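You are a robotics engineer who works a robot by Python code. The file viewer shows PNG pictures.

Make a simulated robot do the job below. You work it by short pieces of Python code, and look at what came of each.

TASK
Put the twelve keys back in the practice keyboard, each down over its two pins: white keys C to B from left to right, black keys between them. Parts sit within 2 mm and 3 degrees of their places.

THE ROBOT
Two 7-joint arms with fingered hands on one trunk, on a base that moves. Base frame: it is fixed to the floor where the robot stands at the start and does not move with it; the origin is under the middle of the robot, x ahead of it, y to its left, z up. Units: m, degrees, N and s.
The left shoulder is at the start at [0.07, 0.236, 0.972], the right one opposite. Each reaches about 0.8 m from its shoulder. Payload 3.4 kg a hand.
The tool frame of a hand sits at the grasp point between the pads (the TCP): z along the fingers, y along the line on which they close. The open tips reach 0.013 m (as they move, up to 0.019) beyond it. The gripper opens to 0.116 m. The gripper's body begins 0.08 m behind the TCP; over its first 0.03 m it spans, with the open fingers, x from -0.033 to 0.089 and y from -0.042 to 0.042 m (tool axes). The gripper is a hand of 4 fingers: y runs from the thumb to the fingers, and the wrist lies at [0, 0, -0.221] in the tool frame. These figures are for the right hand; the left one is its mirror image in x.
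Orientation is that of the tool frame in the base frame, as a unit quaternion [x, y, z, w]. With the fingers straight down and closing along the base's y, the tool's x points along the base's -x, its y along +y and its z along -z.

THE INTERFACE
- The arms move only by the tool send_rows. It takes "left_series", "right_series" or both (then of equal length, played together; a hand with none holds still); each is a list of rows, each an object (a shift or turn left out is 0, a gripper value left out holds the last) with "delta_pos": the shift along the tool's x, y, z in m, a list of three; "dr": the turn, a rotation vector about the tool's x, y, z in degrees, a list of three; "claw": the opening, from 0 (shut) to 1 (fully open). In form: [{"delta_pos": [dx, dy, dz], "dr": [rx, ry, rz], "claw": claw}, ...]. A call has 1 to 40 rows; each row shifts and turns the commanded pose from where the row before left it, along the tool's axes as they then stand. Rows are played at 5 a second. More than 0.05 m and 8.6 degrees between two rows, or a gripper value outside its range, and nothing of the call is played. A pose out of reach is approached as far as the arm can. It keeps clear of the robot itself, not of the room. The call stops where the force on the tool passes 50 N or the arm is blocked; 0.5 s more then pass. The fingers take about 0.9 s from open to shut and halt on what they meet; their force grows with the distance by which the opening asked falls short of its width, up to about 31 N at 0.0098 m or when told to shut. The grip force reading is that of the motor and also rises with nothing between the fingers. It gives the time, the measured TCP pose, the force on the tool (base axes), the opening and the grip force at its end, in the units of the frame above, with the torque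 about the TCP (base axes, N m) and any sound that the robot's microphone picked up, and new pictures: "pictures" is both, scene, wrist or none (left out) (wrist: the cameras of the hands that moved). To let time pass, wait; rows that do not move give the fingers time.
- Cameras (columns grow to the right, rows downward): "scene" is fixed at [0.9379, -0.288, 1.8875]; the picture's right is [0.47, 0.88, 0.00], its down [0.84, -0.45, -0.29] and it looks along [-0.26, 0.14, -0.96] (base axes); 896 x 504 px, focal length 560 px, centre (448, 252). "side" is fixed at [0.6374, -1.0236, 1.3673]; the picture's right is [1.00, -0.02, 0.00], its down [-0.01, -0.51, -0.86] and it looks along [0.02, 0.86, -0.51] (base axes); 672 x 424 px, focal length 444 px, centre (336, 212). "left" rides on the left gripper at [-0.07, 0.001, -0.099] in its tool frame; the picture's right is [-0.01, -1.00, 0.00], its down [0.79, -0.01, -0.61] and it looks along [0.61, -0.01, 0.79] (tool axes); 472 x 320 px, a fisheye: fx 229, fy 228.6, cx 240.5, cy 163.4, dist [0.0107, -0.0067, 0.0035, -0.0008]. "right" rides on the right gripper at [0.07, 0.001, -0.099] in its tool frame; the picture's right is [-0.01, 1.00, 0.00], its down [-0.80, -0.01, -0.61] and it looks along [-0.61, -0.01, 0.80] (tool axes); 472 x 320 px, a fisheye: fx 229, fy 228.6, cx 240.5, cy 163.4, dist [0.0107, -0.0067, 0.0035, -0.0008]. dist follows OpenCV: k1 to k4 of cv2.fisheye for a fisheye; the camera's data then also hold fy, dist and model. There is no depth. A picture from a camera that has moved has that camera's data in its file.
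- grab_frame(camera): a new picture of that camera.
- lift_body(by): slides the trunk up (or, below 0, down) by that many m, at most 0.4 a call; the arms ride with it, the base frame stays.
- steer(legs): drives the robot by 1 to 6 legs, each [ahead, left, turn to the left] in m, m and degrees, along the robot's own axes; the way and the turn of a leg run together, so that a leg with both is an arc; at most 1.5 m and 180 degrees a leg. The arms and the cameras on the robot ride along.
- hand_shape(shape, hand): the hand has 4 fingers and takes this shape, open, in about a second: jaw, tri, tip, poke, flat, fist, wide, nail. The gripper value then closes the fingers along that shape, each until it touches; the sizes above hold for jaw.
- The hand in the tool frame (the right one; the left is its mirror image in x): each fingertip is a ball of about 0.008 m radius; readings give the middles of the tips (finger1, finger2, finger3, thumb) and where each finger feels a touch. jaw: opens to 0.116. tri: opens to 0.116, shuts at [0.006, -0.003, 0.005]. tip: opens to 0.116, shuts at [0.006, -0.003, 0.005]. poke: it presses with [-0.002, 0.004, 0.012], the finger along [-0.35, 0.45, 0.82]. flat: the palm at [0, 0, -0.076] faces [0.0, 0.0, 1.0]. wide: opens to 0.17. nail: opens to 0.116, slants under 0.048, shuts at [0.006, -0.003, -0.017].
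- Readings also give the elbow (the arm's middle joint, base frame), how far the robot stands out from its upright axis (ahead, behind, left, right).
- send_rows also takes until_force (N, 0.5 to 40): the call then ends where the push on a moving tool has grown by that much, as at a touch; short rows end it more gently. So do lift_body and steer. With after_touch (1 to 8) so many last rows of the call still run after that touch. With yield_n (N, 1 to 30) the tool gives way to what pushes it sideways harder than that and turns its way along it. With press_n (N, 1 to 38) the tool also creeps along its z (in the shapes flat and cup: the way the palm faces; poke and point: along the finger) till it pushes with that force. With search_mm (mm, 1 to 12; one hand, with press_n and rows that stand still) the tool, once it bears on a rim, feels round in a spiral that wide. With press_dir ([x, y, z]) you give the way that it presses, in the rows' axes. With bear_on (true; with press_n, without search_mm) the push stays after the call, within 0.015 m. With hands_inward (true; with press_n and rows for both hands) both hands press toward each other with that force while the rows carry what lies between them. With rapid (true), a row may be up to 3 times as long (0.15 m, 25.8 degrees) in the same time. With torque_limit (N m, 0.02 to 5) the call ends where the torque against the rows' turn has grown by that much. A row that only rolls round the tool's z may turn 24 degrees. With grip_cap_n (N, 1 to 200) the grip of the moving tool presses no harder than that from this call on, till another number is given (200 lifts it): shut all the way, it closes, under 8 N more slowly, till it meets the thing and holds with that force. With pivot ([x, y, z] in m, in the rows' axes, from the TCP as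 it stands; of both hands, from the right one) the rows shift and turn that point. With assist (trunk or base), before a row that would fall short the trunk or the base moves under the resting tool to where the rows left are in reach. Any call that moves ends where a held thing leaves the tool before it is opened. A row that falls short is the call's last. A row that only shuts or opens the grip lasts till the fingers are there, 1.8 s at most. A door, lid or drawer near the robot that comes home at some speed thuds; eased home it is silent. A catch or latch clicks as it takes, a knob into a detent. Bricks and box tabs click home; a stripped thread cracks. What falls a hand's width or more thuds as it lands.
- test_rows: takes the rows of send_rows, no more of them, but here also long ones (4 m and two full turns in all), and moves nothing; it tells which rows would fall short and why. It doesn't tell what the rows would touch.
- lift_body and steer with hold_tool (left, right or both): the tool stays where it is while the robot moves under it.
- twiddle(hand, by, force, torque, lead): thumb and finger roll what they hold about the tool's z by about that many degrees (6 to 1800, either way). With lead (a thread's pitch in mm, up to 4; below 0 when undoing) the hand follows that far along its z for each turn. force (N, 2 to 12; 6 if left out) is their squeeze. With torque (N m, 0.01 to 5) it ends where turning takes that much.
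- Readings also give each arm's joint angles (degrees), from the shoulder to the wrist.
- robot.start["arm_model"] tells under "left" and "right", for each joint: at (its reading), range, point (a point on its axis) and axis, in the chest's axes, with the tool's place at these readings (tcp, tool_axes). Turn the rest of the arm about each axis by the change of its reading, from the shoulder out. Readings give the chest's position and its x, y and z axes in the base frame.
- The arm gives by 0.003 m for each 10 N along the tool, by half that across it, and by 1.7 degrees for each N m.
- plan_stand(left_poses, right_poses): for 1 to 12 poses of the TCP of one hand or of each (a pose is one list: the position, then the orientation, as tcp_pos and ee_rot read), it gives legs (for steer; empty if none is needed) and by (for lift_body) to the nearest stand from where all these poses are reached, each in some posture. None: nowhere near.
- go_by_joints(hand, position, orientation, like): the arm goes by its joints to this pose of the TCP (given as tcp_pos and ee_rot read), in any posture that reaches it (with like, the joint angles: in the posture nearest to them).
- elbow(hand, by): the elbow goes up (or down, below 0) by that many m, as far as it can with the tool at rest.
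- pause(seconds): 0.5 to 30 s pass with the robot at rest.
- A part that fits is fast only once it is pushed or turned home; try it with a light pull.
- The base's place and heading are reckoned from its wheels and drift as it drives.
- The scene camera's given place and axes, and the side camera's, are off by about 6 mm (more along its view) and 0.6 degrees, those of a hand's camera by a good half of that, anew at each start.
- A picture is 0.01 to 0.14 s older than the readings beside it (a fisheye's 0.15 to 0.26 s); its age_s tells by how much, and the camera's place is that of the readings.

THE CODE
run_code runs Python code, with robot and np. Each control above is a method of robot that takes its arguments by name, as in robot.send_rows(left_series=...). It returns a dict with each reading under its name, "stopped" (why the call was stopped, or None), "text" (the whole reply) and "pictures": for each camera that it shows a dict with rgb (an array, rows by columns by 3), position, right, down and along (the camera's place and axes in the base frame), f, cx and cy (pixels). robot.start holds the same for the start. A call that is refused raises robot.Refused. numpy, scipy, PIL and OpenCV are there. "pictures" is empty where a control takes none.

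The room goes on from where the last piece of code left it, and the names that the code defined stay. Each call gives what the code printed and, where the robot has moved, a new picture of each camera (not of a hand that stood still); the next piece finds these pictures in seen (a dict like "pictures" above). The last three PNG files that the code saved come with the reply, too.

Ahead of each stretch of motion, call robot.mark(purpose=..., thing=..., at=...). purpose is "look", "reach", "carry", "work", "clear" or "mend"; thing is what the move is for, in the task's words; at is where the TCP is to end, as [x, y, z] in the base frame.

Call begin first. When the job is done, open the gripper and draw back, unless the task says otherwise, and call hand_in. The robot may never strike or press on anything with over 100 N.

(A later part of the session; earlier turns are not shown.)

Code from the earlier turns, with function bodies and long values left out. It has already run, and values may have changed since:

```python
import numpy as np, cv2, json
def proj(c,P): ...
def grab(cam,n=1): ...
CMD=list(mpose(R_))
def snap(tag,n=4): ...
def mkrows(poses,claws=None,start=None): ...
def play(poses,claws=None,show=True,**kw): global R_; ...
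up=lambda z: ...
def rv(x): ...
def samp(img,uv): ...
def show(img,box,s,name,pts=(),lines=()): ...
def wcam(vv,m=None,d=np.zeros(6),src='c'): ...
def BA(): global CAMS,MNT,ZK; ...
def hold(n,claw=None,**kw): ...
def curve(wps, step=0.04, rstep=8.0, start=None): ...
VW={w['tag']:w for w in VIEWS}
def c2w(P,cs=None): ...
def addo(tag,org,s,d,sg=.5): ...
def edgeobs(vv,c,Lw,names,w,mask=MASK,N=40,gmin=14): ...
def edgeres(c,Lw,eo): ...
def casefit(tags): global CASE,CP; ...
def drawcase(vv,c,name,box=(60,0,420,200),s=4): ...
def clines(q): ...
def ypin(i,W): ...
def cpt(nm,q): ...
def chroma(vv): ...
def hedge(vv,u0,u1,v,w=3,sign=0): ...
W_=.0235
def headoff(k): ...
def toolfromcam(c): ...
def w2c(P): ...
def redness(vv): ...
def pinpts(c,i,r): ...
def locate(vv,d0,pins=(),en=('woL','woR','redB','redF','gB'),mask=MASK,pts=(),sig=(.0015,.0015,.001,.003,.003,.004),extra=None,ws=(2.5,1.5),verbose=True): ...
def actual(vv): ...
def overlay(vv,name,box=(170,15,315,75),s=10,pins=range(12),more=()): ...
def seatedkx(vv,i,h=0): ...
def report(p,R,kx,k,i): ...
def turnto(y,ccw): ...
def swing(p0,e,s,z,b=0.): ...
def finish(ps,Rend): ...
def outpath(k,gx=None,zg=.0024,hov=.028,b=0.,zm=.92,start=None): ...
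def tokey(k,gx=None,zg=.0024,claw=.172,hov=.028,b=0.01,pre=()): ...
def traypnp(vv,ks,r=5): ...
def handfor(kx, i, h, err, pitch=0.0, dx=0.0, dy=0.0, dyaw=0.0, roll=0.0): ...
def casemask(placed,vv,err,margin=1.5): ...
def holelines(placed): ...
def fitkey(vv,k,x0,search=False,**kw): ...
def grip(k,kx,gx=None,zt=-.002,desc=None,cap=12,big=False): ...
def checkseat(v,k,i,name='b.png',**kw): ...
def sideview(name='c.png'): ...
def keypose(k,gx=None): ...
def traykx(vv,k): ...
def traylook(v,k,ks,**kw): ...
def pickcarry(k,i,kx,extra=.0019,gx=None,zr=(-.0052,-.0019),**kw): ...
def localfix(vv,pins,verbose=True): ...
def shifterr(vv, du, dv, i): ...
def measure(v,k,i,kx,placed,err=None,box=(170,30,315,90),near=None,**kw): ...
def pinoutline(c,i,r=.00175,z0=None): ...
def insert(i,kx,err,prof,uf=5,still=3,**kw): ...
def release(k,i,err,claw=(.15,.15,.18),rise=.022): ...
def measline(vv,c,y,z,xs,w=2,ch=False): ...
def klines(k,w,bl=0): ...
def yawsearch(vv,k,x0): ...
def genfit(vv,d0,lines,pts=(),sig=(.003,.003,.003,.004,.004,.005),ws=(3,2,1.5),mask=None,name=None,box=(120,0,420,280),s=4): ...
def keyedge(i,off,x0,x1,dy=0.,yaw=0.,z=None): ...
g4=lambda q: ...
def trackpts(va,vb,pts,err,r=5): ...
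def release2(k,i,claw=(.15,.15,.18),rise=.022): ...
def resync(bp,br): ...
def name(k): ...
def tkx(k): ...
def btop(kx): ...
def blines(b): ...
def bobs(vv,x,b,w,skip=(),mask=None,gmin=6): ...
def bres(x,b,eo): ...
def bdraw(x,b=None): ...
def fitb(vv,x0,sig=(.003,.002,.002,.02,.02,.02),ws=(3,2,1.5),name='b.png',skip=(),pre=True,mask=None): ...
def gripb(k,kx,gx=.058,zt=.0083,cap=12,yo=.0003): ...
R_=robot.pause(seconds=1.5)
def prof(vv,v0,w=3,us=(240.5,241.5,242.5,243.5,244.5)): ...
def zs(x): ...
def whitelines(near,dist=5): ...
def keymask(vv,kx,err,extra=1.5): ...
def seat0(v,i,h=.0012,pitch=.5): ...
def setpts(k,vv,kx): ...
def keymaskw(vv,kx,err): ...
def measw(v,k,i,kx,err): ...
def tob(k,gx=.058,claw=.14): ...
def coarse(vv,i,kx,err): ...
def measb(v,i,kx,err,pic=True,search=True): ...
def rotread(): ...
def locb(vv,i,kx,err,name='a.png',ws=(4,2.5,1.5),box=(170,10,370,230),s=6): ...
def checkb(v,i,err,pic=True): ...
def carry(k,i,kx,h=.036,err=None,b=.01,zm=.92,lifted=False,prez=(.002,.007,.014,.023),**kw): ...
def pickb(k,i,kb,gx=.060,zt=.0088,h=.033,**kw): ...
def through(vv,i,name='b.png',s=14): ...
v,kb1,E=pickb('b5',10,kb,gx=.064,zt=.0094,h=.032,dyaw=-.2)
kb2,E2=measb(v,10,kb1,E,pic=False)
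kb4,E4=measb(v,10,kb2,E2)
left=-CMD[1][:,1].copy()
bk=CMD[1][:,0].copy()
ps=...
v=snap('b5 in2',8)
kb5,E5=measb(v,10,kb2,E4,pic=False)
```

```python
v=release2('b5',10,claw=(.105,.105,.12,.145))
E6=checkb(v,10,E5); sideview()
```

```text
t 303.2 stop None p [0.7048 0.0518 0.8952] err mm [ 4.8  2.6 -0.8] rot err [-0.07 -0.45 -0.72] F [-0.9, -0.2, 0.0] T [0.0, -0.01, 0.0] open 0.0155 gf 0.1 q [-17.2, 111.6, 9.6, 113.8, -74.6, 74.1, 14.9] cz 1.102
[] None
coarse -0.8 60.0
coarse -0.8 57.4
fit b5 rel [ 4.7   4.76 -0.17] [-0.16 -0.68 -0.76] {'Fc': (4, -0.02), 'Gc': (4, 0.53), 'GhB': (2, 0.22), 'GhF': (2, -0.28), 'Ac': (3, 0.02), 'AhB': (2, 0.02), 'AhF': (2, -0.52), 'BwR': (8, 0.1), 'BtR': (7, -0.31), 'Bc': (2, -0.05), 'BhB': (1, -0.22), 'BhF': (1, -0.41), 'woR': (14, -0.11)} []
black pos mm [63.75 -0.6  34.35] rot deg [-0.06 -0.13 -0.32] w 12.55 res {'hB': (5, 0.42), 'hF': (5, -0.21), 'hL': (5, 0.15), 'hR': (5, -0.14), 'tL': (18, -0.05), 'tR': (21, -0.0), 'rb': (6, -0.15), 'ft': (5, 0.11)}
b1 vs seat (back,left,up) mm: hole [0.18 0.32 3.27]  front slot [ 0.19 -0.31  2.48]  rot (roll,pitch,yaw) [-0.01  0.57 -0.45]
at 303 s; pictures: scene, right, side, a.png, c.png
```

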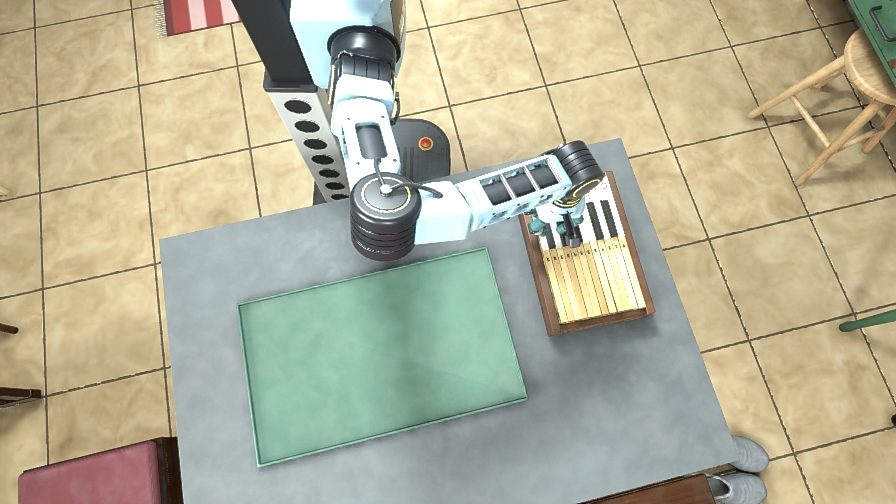

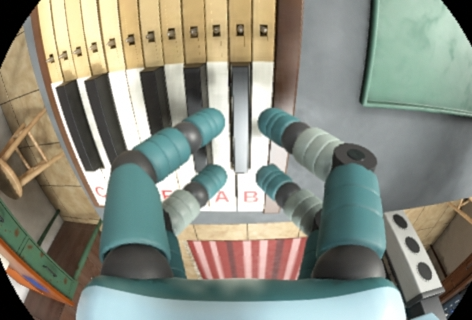

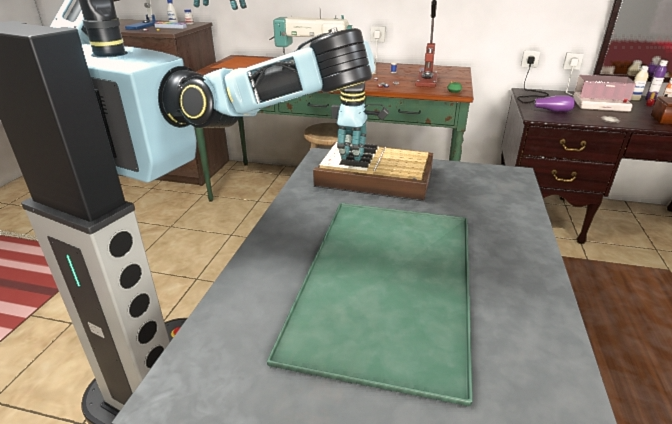

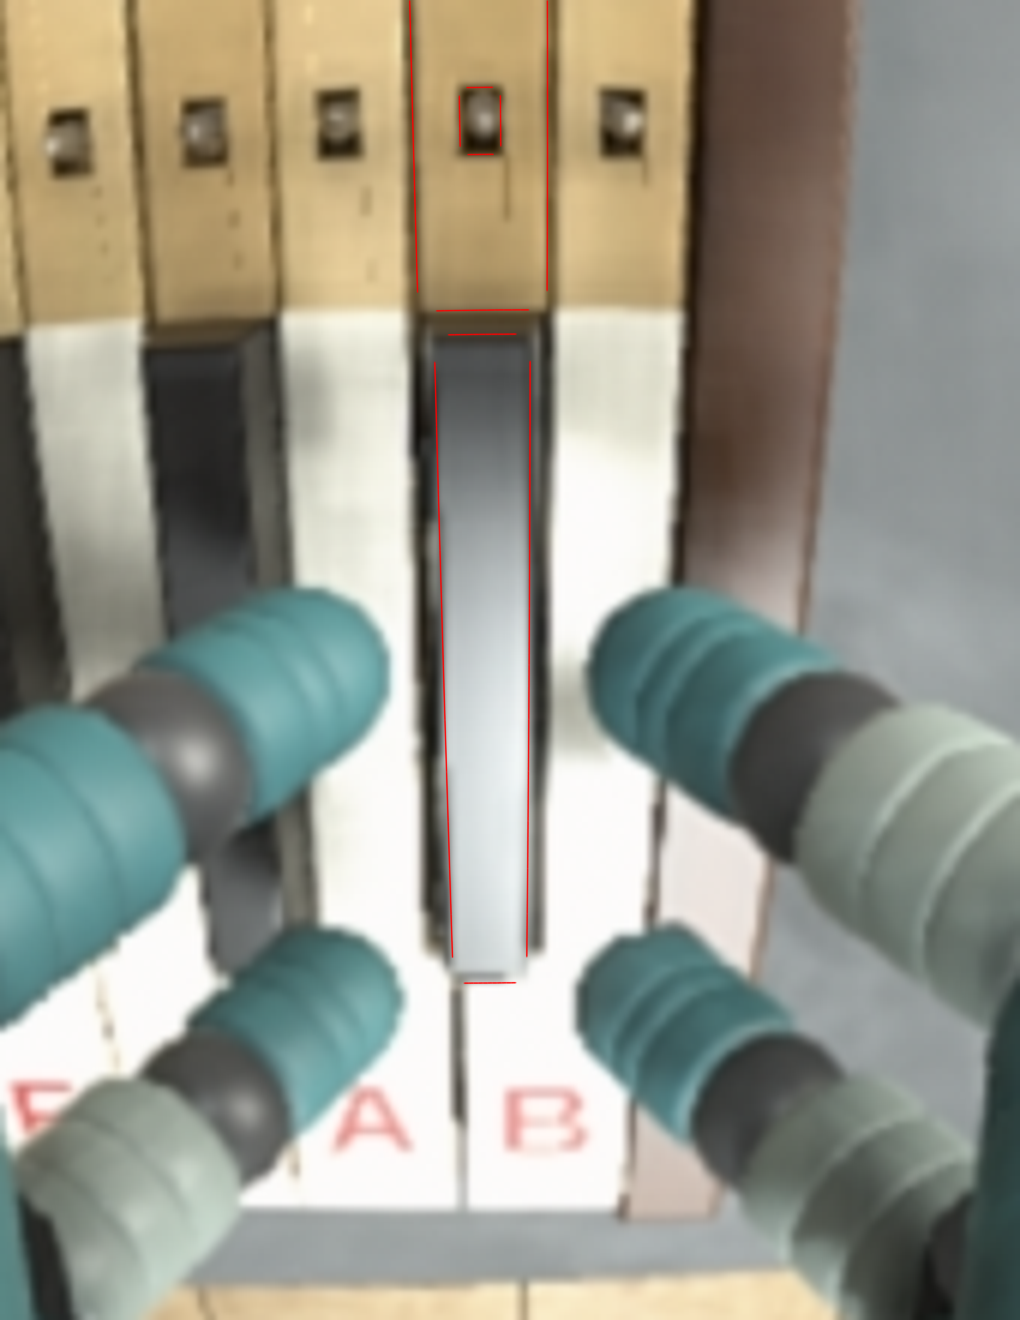

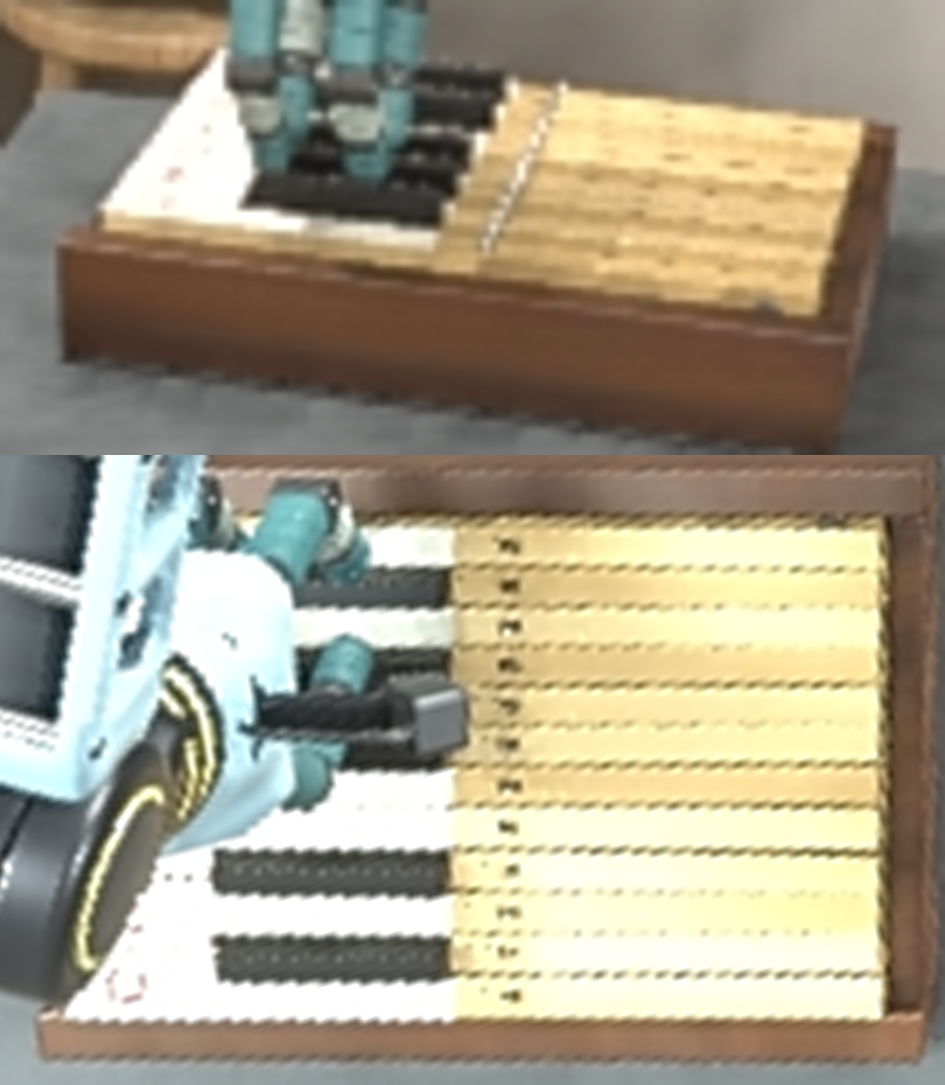

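```python
p0=CMD[0].copy(); e=np.array([.715,-.10,.985])
ps=curve([(p0+[0,-.004,.03],0),(p0+[.005,-.06,.075],0),(e,0)],step=.035); ps+=[ps[-1]]*4
t_=robot.test_rows(right_series=mkrows(ps))['text']; assert t_.startswith('every row'),t_
robot.mark(purpose='clear',thing='the keyboard',at=[float(x) for x in e])
n=len(ps); cl=[None,None]+list(np.linspace(.25,.9,n-6))+[.9]*4
play(ps,cl)
v=snap('end',10); VW['end']=v
show(v['rgb'],(0,0,240,240),5,'a.png')
show(grab('scene',10)['rgb'],(505,160,665,345),7,'b.png')
show(grab('side',10)['rgb'],(305,135,440,200),10,'c.png')
```

```text
t 305.5 stop None p [ 0.7176 -0.0996  0.9832] err mm [ 2.6  0.4 -1.8] rot err [-0.07 -0.45 -0.72] F [-0.4, 1.0, 0.8] T [0.01, -0.01, -0.04] open 0.1049 gf 0.0 q [45.9, 128.2, -42.8, 123.0, -63.8, 83.8, -7.5] cz 1.1032
at 306 s; pictures: scene, right, side, a.png, b.png, c.png
```

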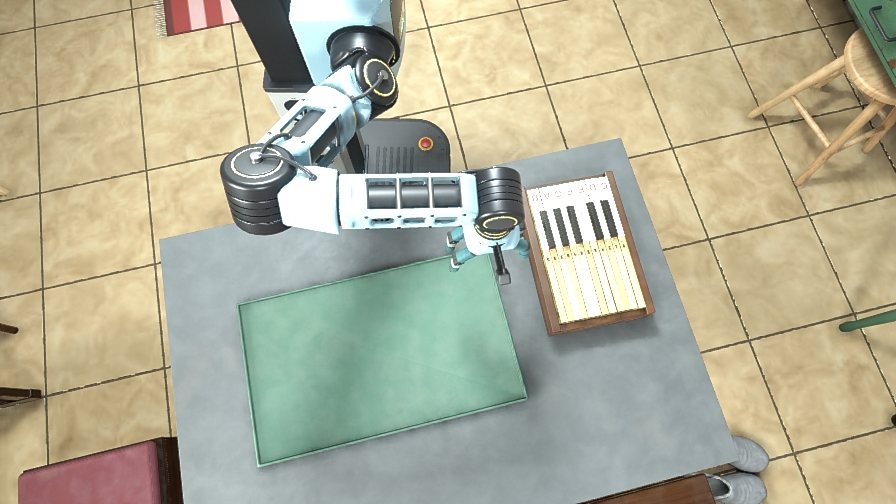

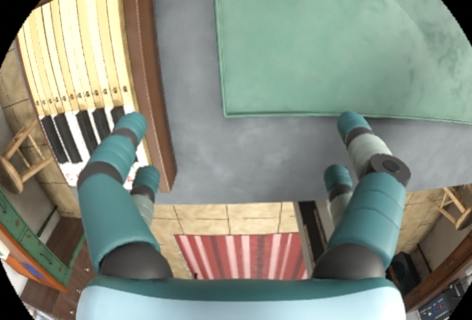

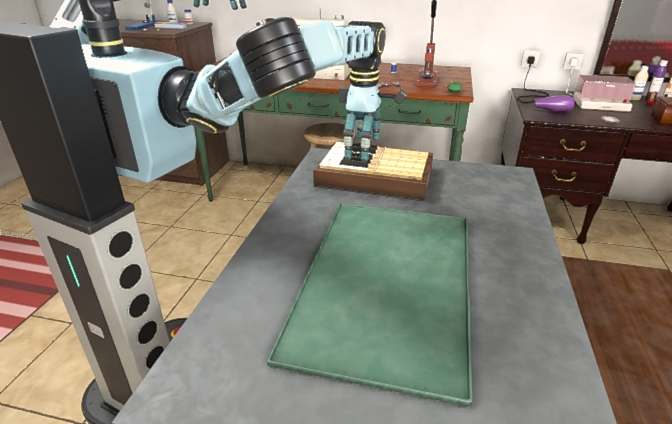

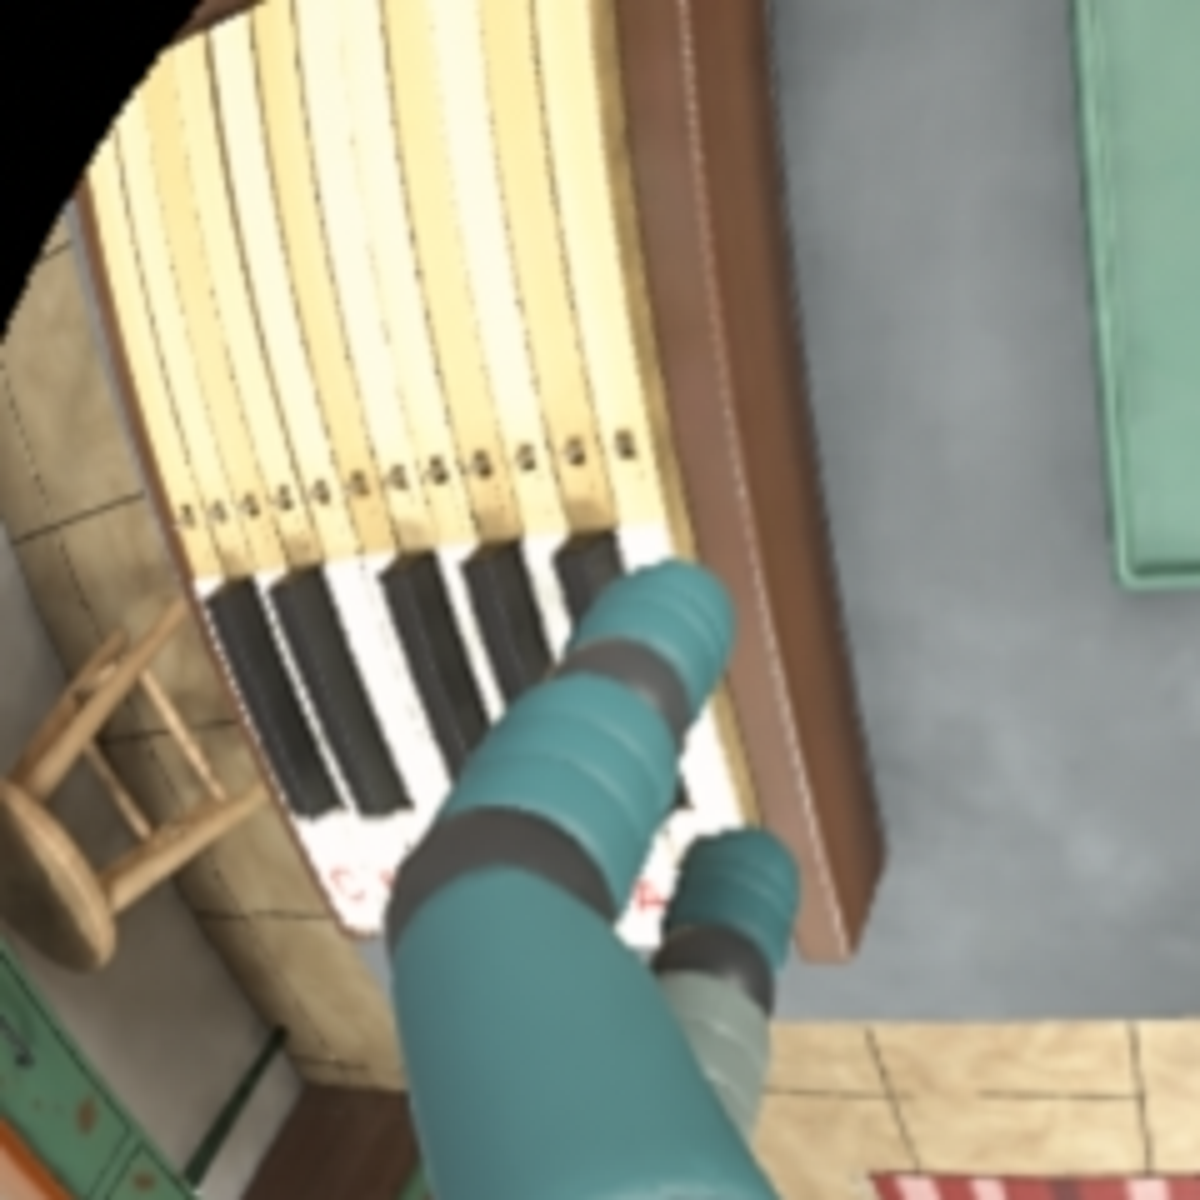

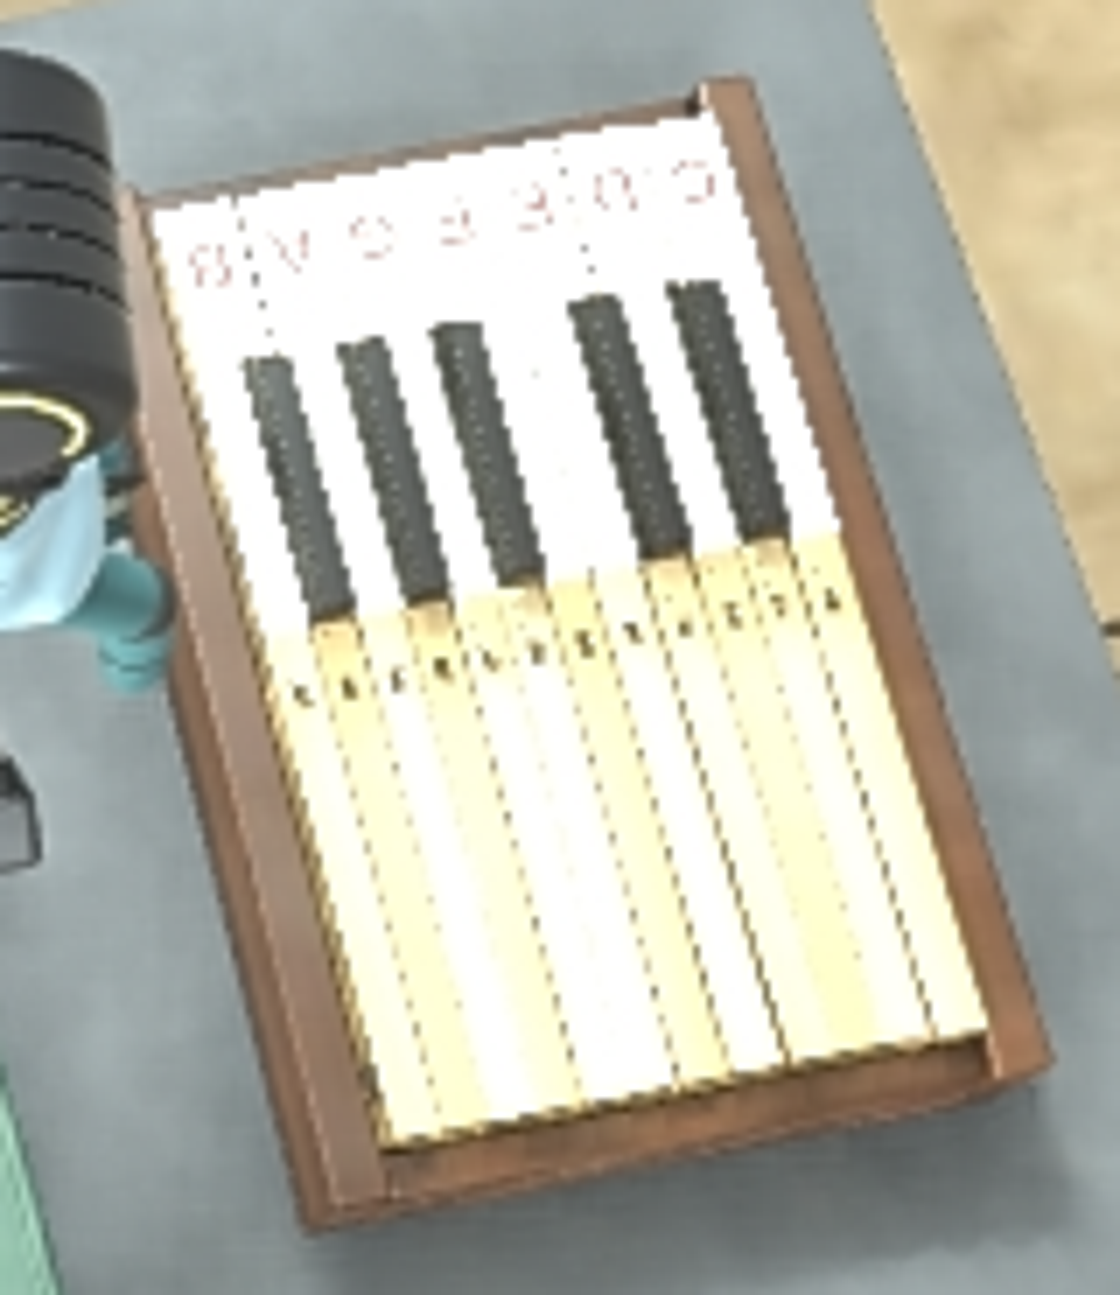

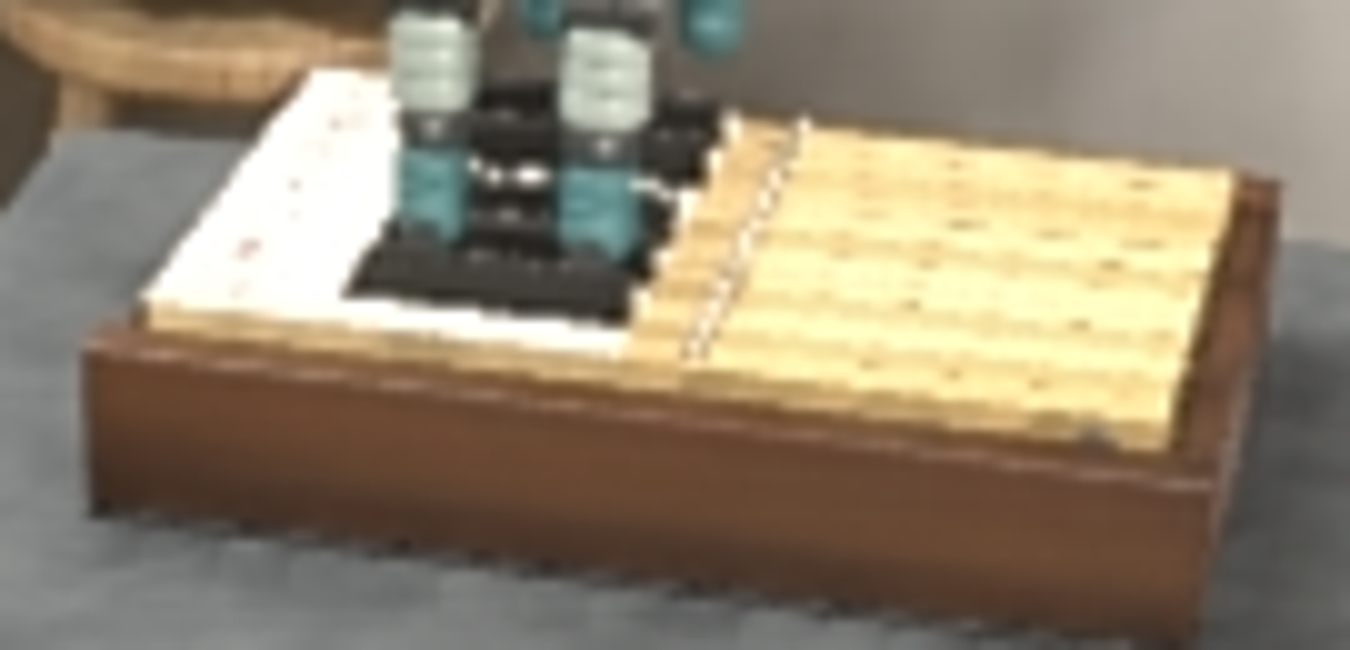

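```python
def holes(vv,err):
    c=wcam(vv,None,err); g=vv['f32'].mean(2); out=[]
    sh=np.arange(-.004,.00401,.0001); DX,DY=np.meshgrid(sh,sh,indexing='ij')
    inn=np.array([[x,y] for x in(-.0027,-.0022,.0022,.0027) for y in(-.001,0,.001)]); ou=np.array([[x,y] for x in(-.0048,.0048) for y in(-.001,0,.001)]+[[x,y] for x in(-.0025,.0025) for y in(-.0034,.0034)])
    for i in range(12):
        def S(o):
            P=np.stack([DX[...,None]+o[:,0],ypin(i,W_)+DY[...,None]+o[:,1],np.full(DX.shape+(len(o),),zs(0))],-1).reshape(-1,3)
            return samp(g,proj(c,c2w(P))).reshape(DX.shape+(len(o),)).mean(-1)
        s=S(ou)-S(inn); j=np.unravel_index(s.argmax(),s.shape); out.append((sh[j[0]],sh[j[1]]))
    return np.array(out)*1e3
t=np.array([ypin(i,W_) for i in range(12)])
for tag,err in (('b5 rel',VW['b5 rel']['err']),('b1 rel',VW['b1 rel']['err']),('end',np.r_[.0025,.003,-.002,np.radians([-.16,-.68,-.76])])):
    H=holes(VW[tag],err); n=6 if tag=='b1 rel' else 12
    r=np.stack([H[:n,j]-np.polyval(np.polyfit(t[:n],H[:n,j],1),t[:n]) for j in(0,1)])
    print(tag,'raw',H[:n].round(1).T.tolist()); print('  off the line: back',r[0].round(1),'left',r[1].round(1))
```

```text
b5 rel raw [[0.7, 0.1, 0.1, 0.1, -0.0, 0.1, -0.1, 0.1, -0.2, -0.0, 0.1, -0.0], [-0.4, -0.7, -0.1, -0.0, -0.5, -0.5, -0.6, -0.0, -0.0, 0.4, 0.3, 0.2]]
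  off the line: back [ 0.4 -0.1 -0.1 -0.1 -0.1  0.  -0.2  0.1 -0.2  0.   0.2  0.1] left [ 0.2 -0.2  0.3  0.3 -0.2 -0.3 -0.5  0.  -0.   0.3  0.1 -0. ]
b1 rel raw [[0.2, -0.5, -0.3, -0.3, -0.2, 0.1], [-0.5, -0.6, 0.4, 0.1, -0.7, -0.5]]
  off the line: back [ 0.4 -0.3 -0.1 -0.1 -0.1  0.2] left [-0.2 -0.3  0.7  0.4 -0.4 -0.2]
end raw [[1.9, 1.2, 1.2, 1.2, 0.8, 1.0, 0.9, 1.1, 0.9, 1.0, 0.8, 0.9], [-0.7, -0.9, -0.6, -0.4, -0.5, -0.9, -1.0, -0.2, -0.5, -0.0, -0.2, 0.1]]
  off the line: back [ 0.5 -0.1 -0.1 -0.  -0.4 -0.1 -0.1  0.1 -0.   0.1 -0.   0.1] left [ 0.2 -0.1  0.1  0.3  0.1 -0.4 -0.6  0.2 -0.2  0.2 -0.   0.2]
at 306 s; pictures: none, as the robot has not moved
```

Request:
hand_in()

```text
Handed in.
```

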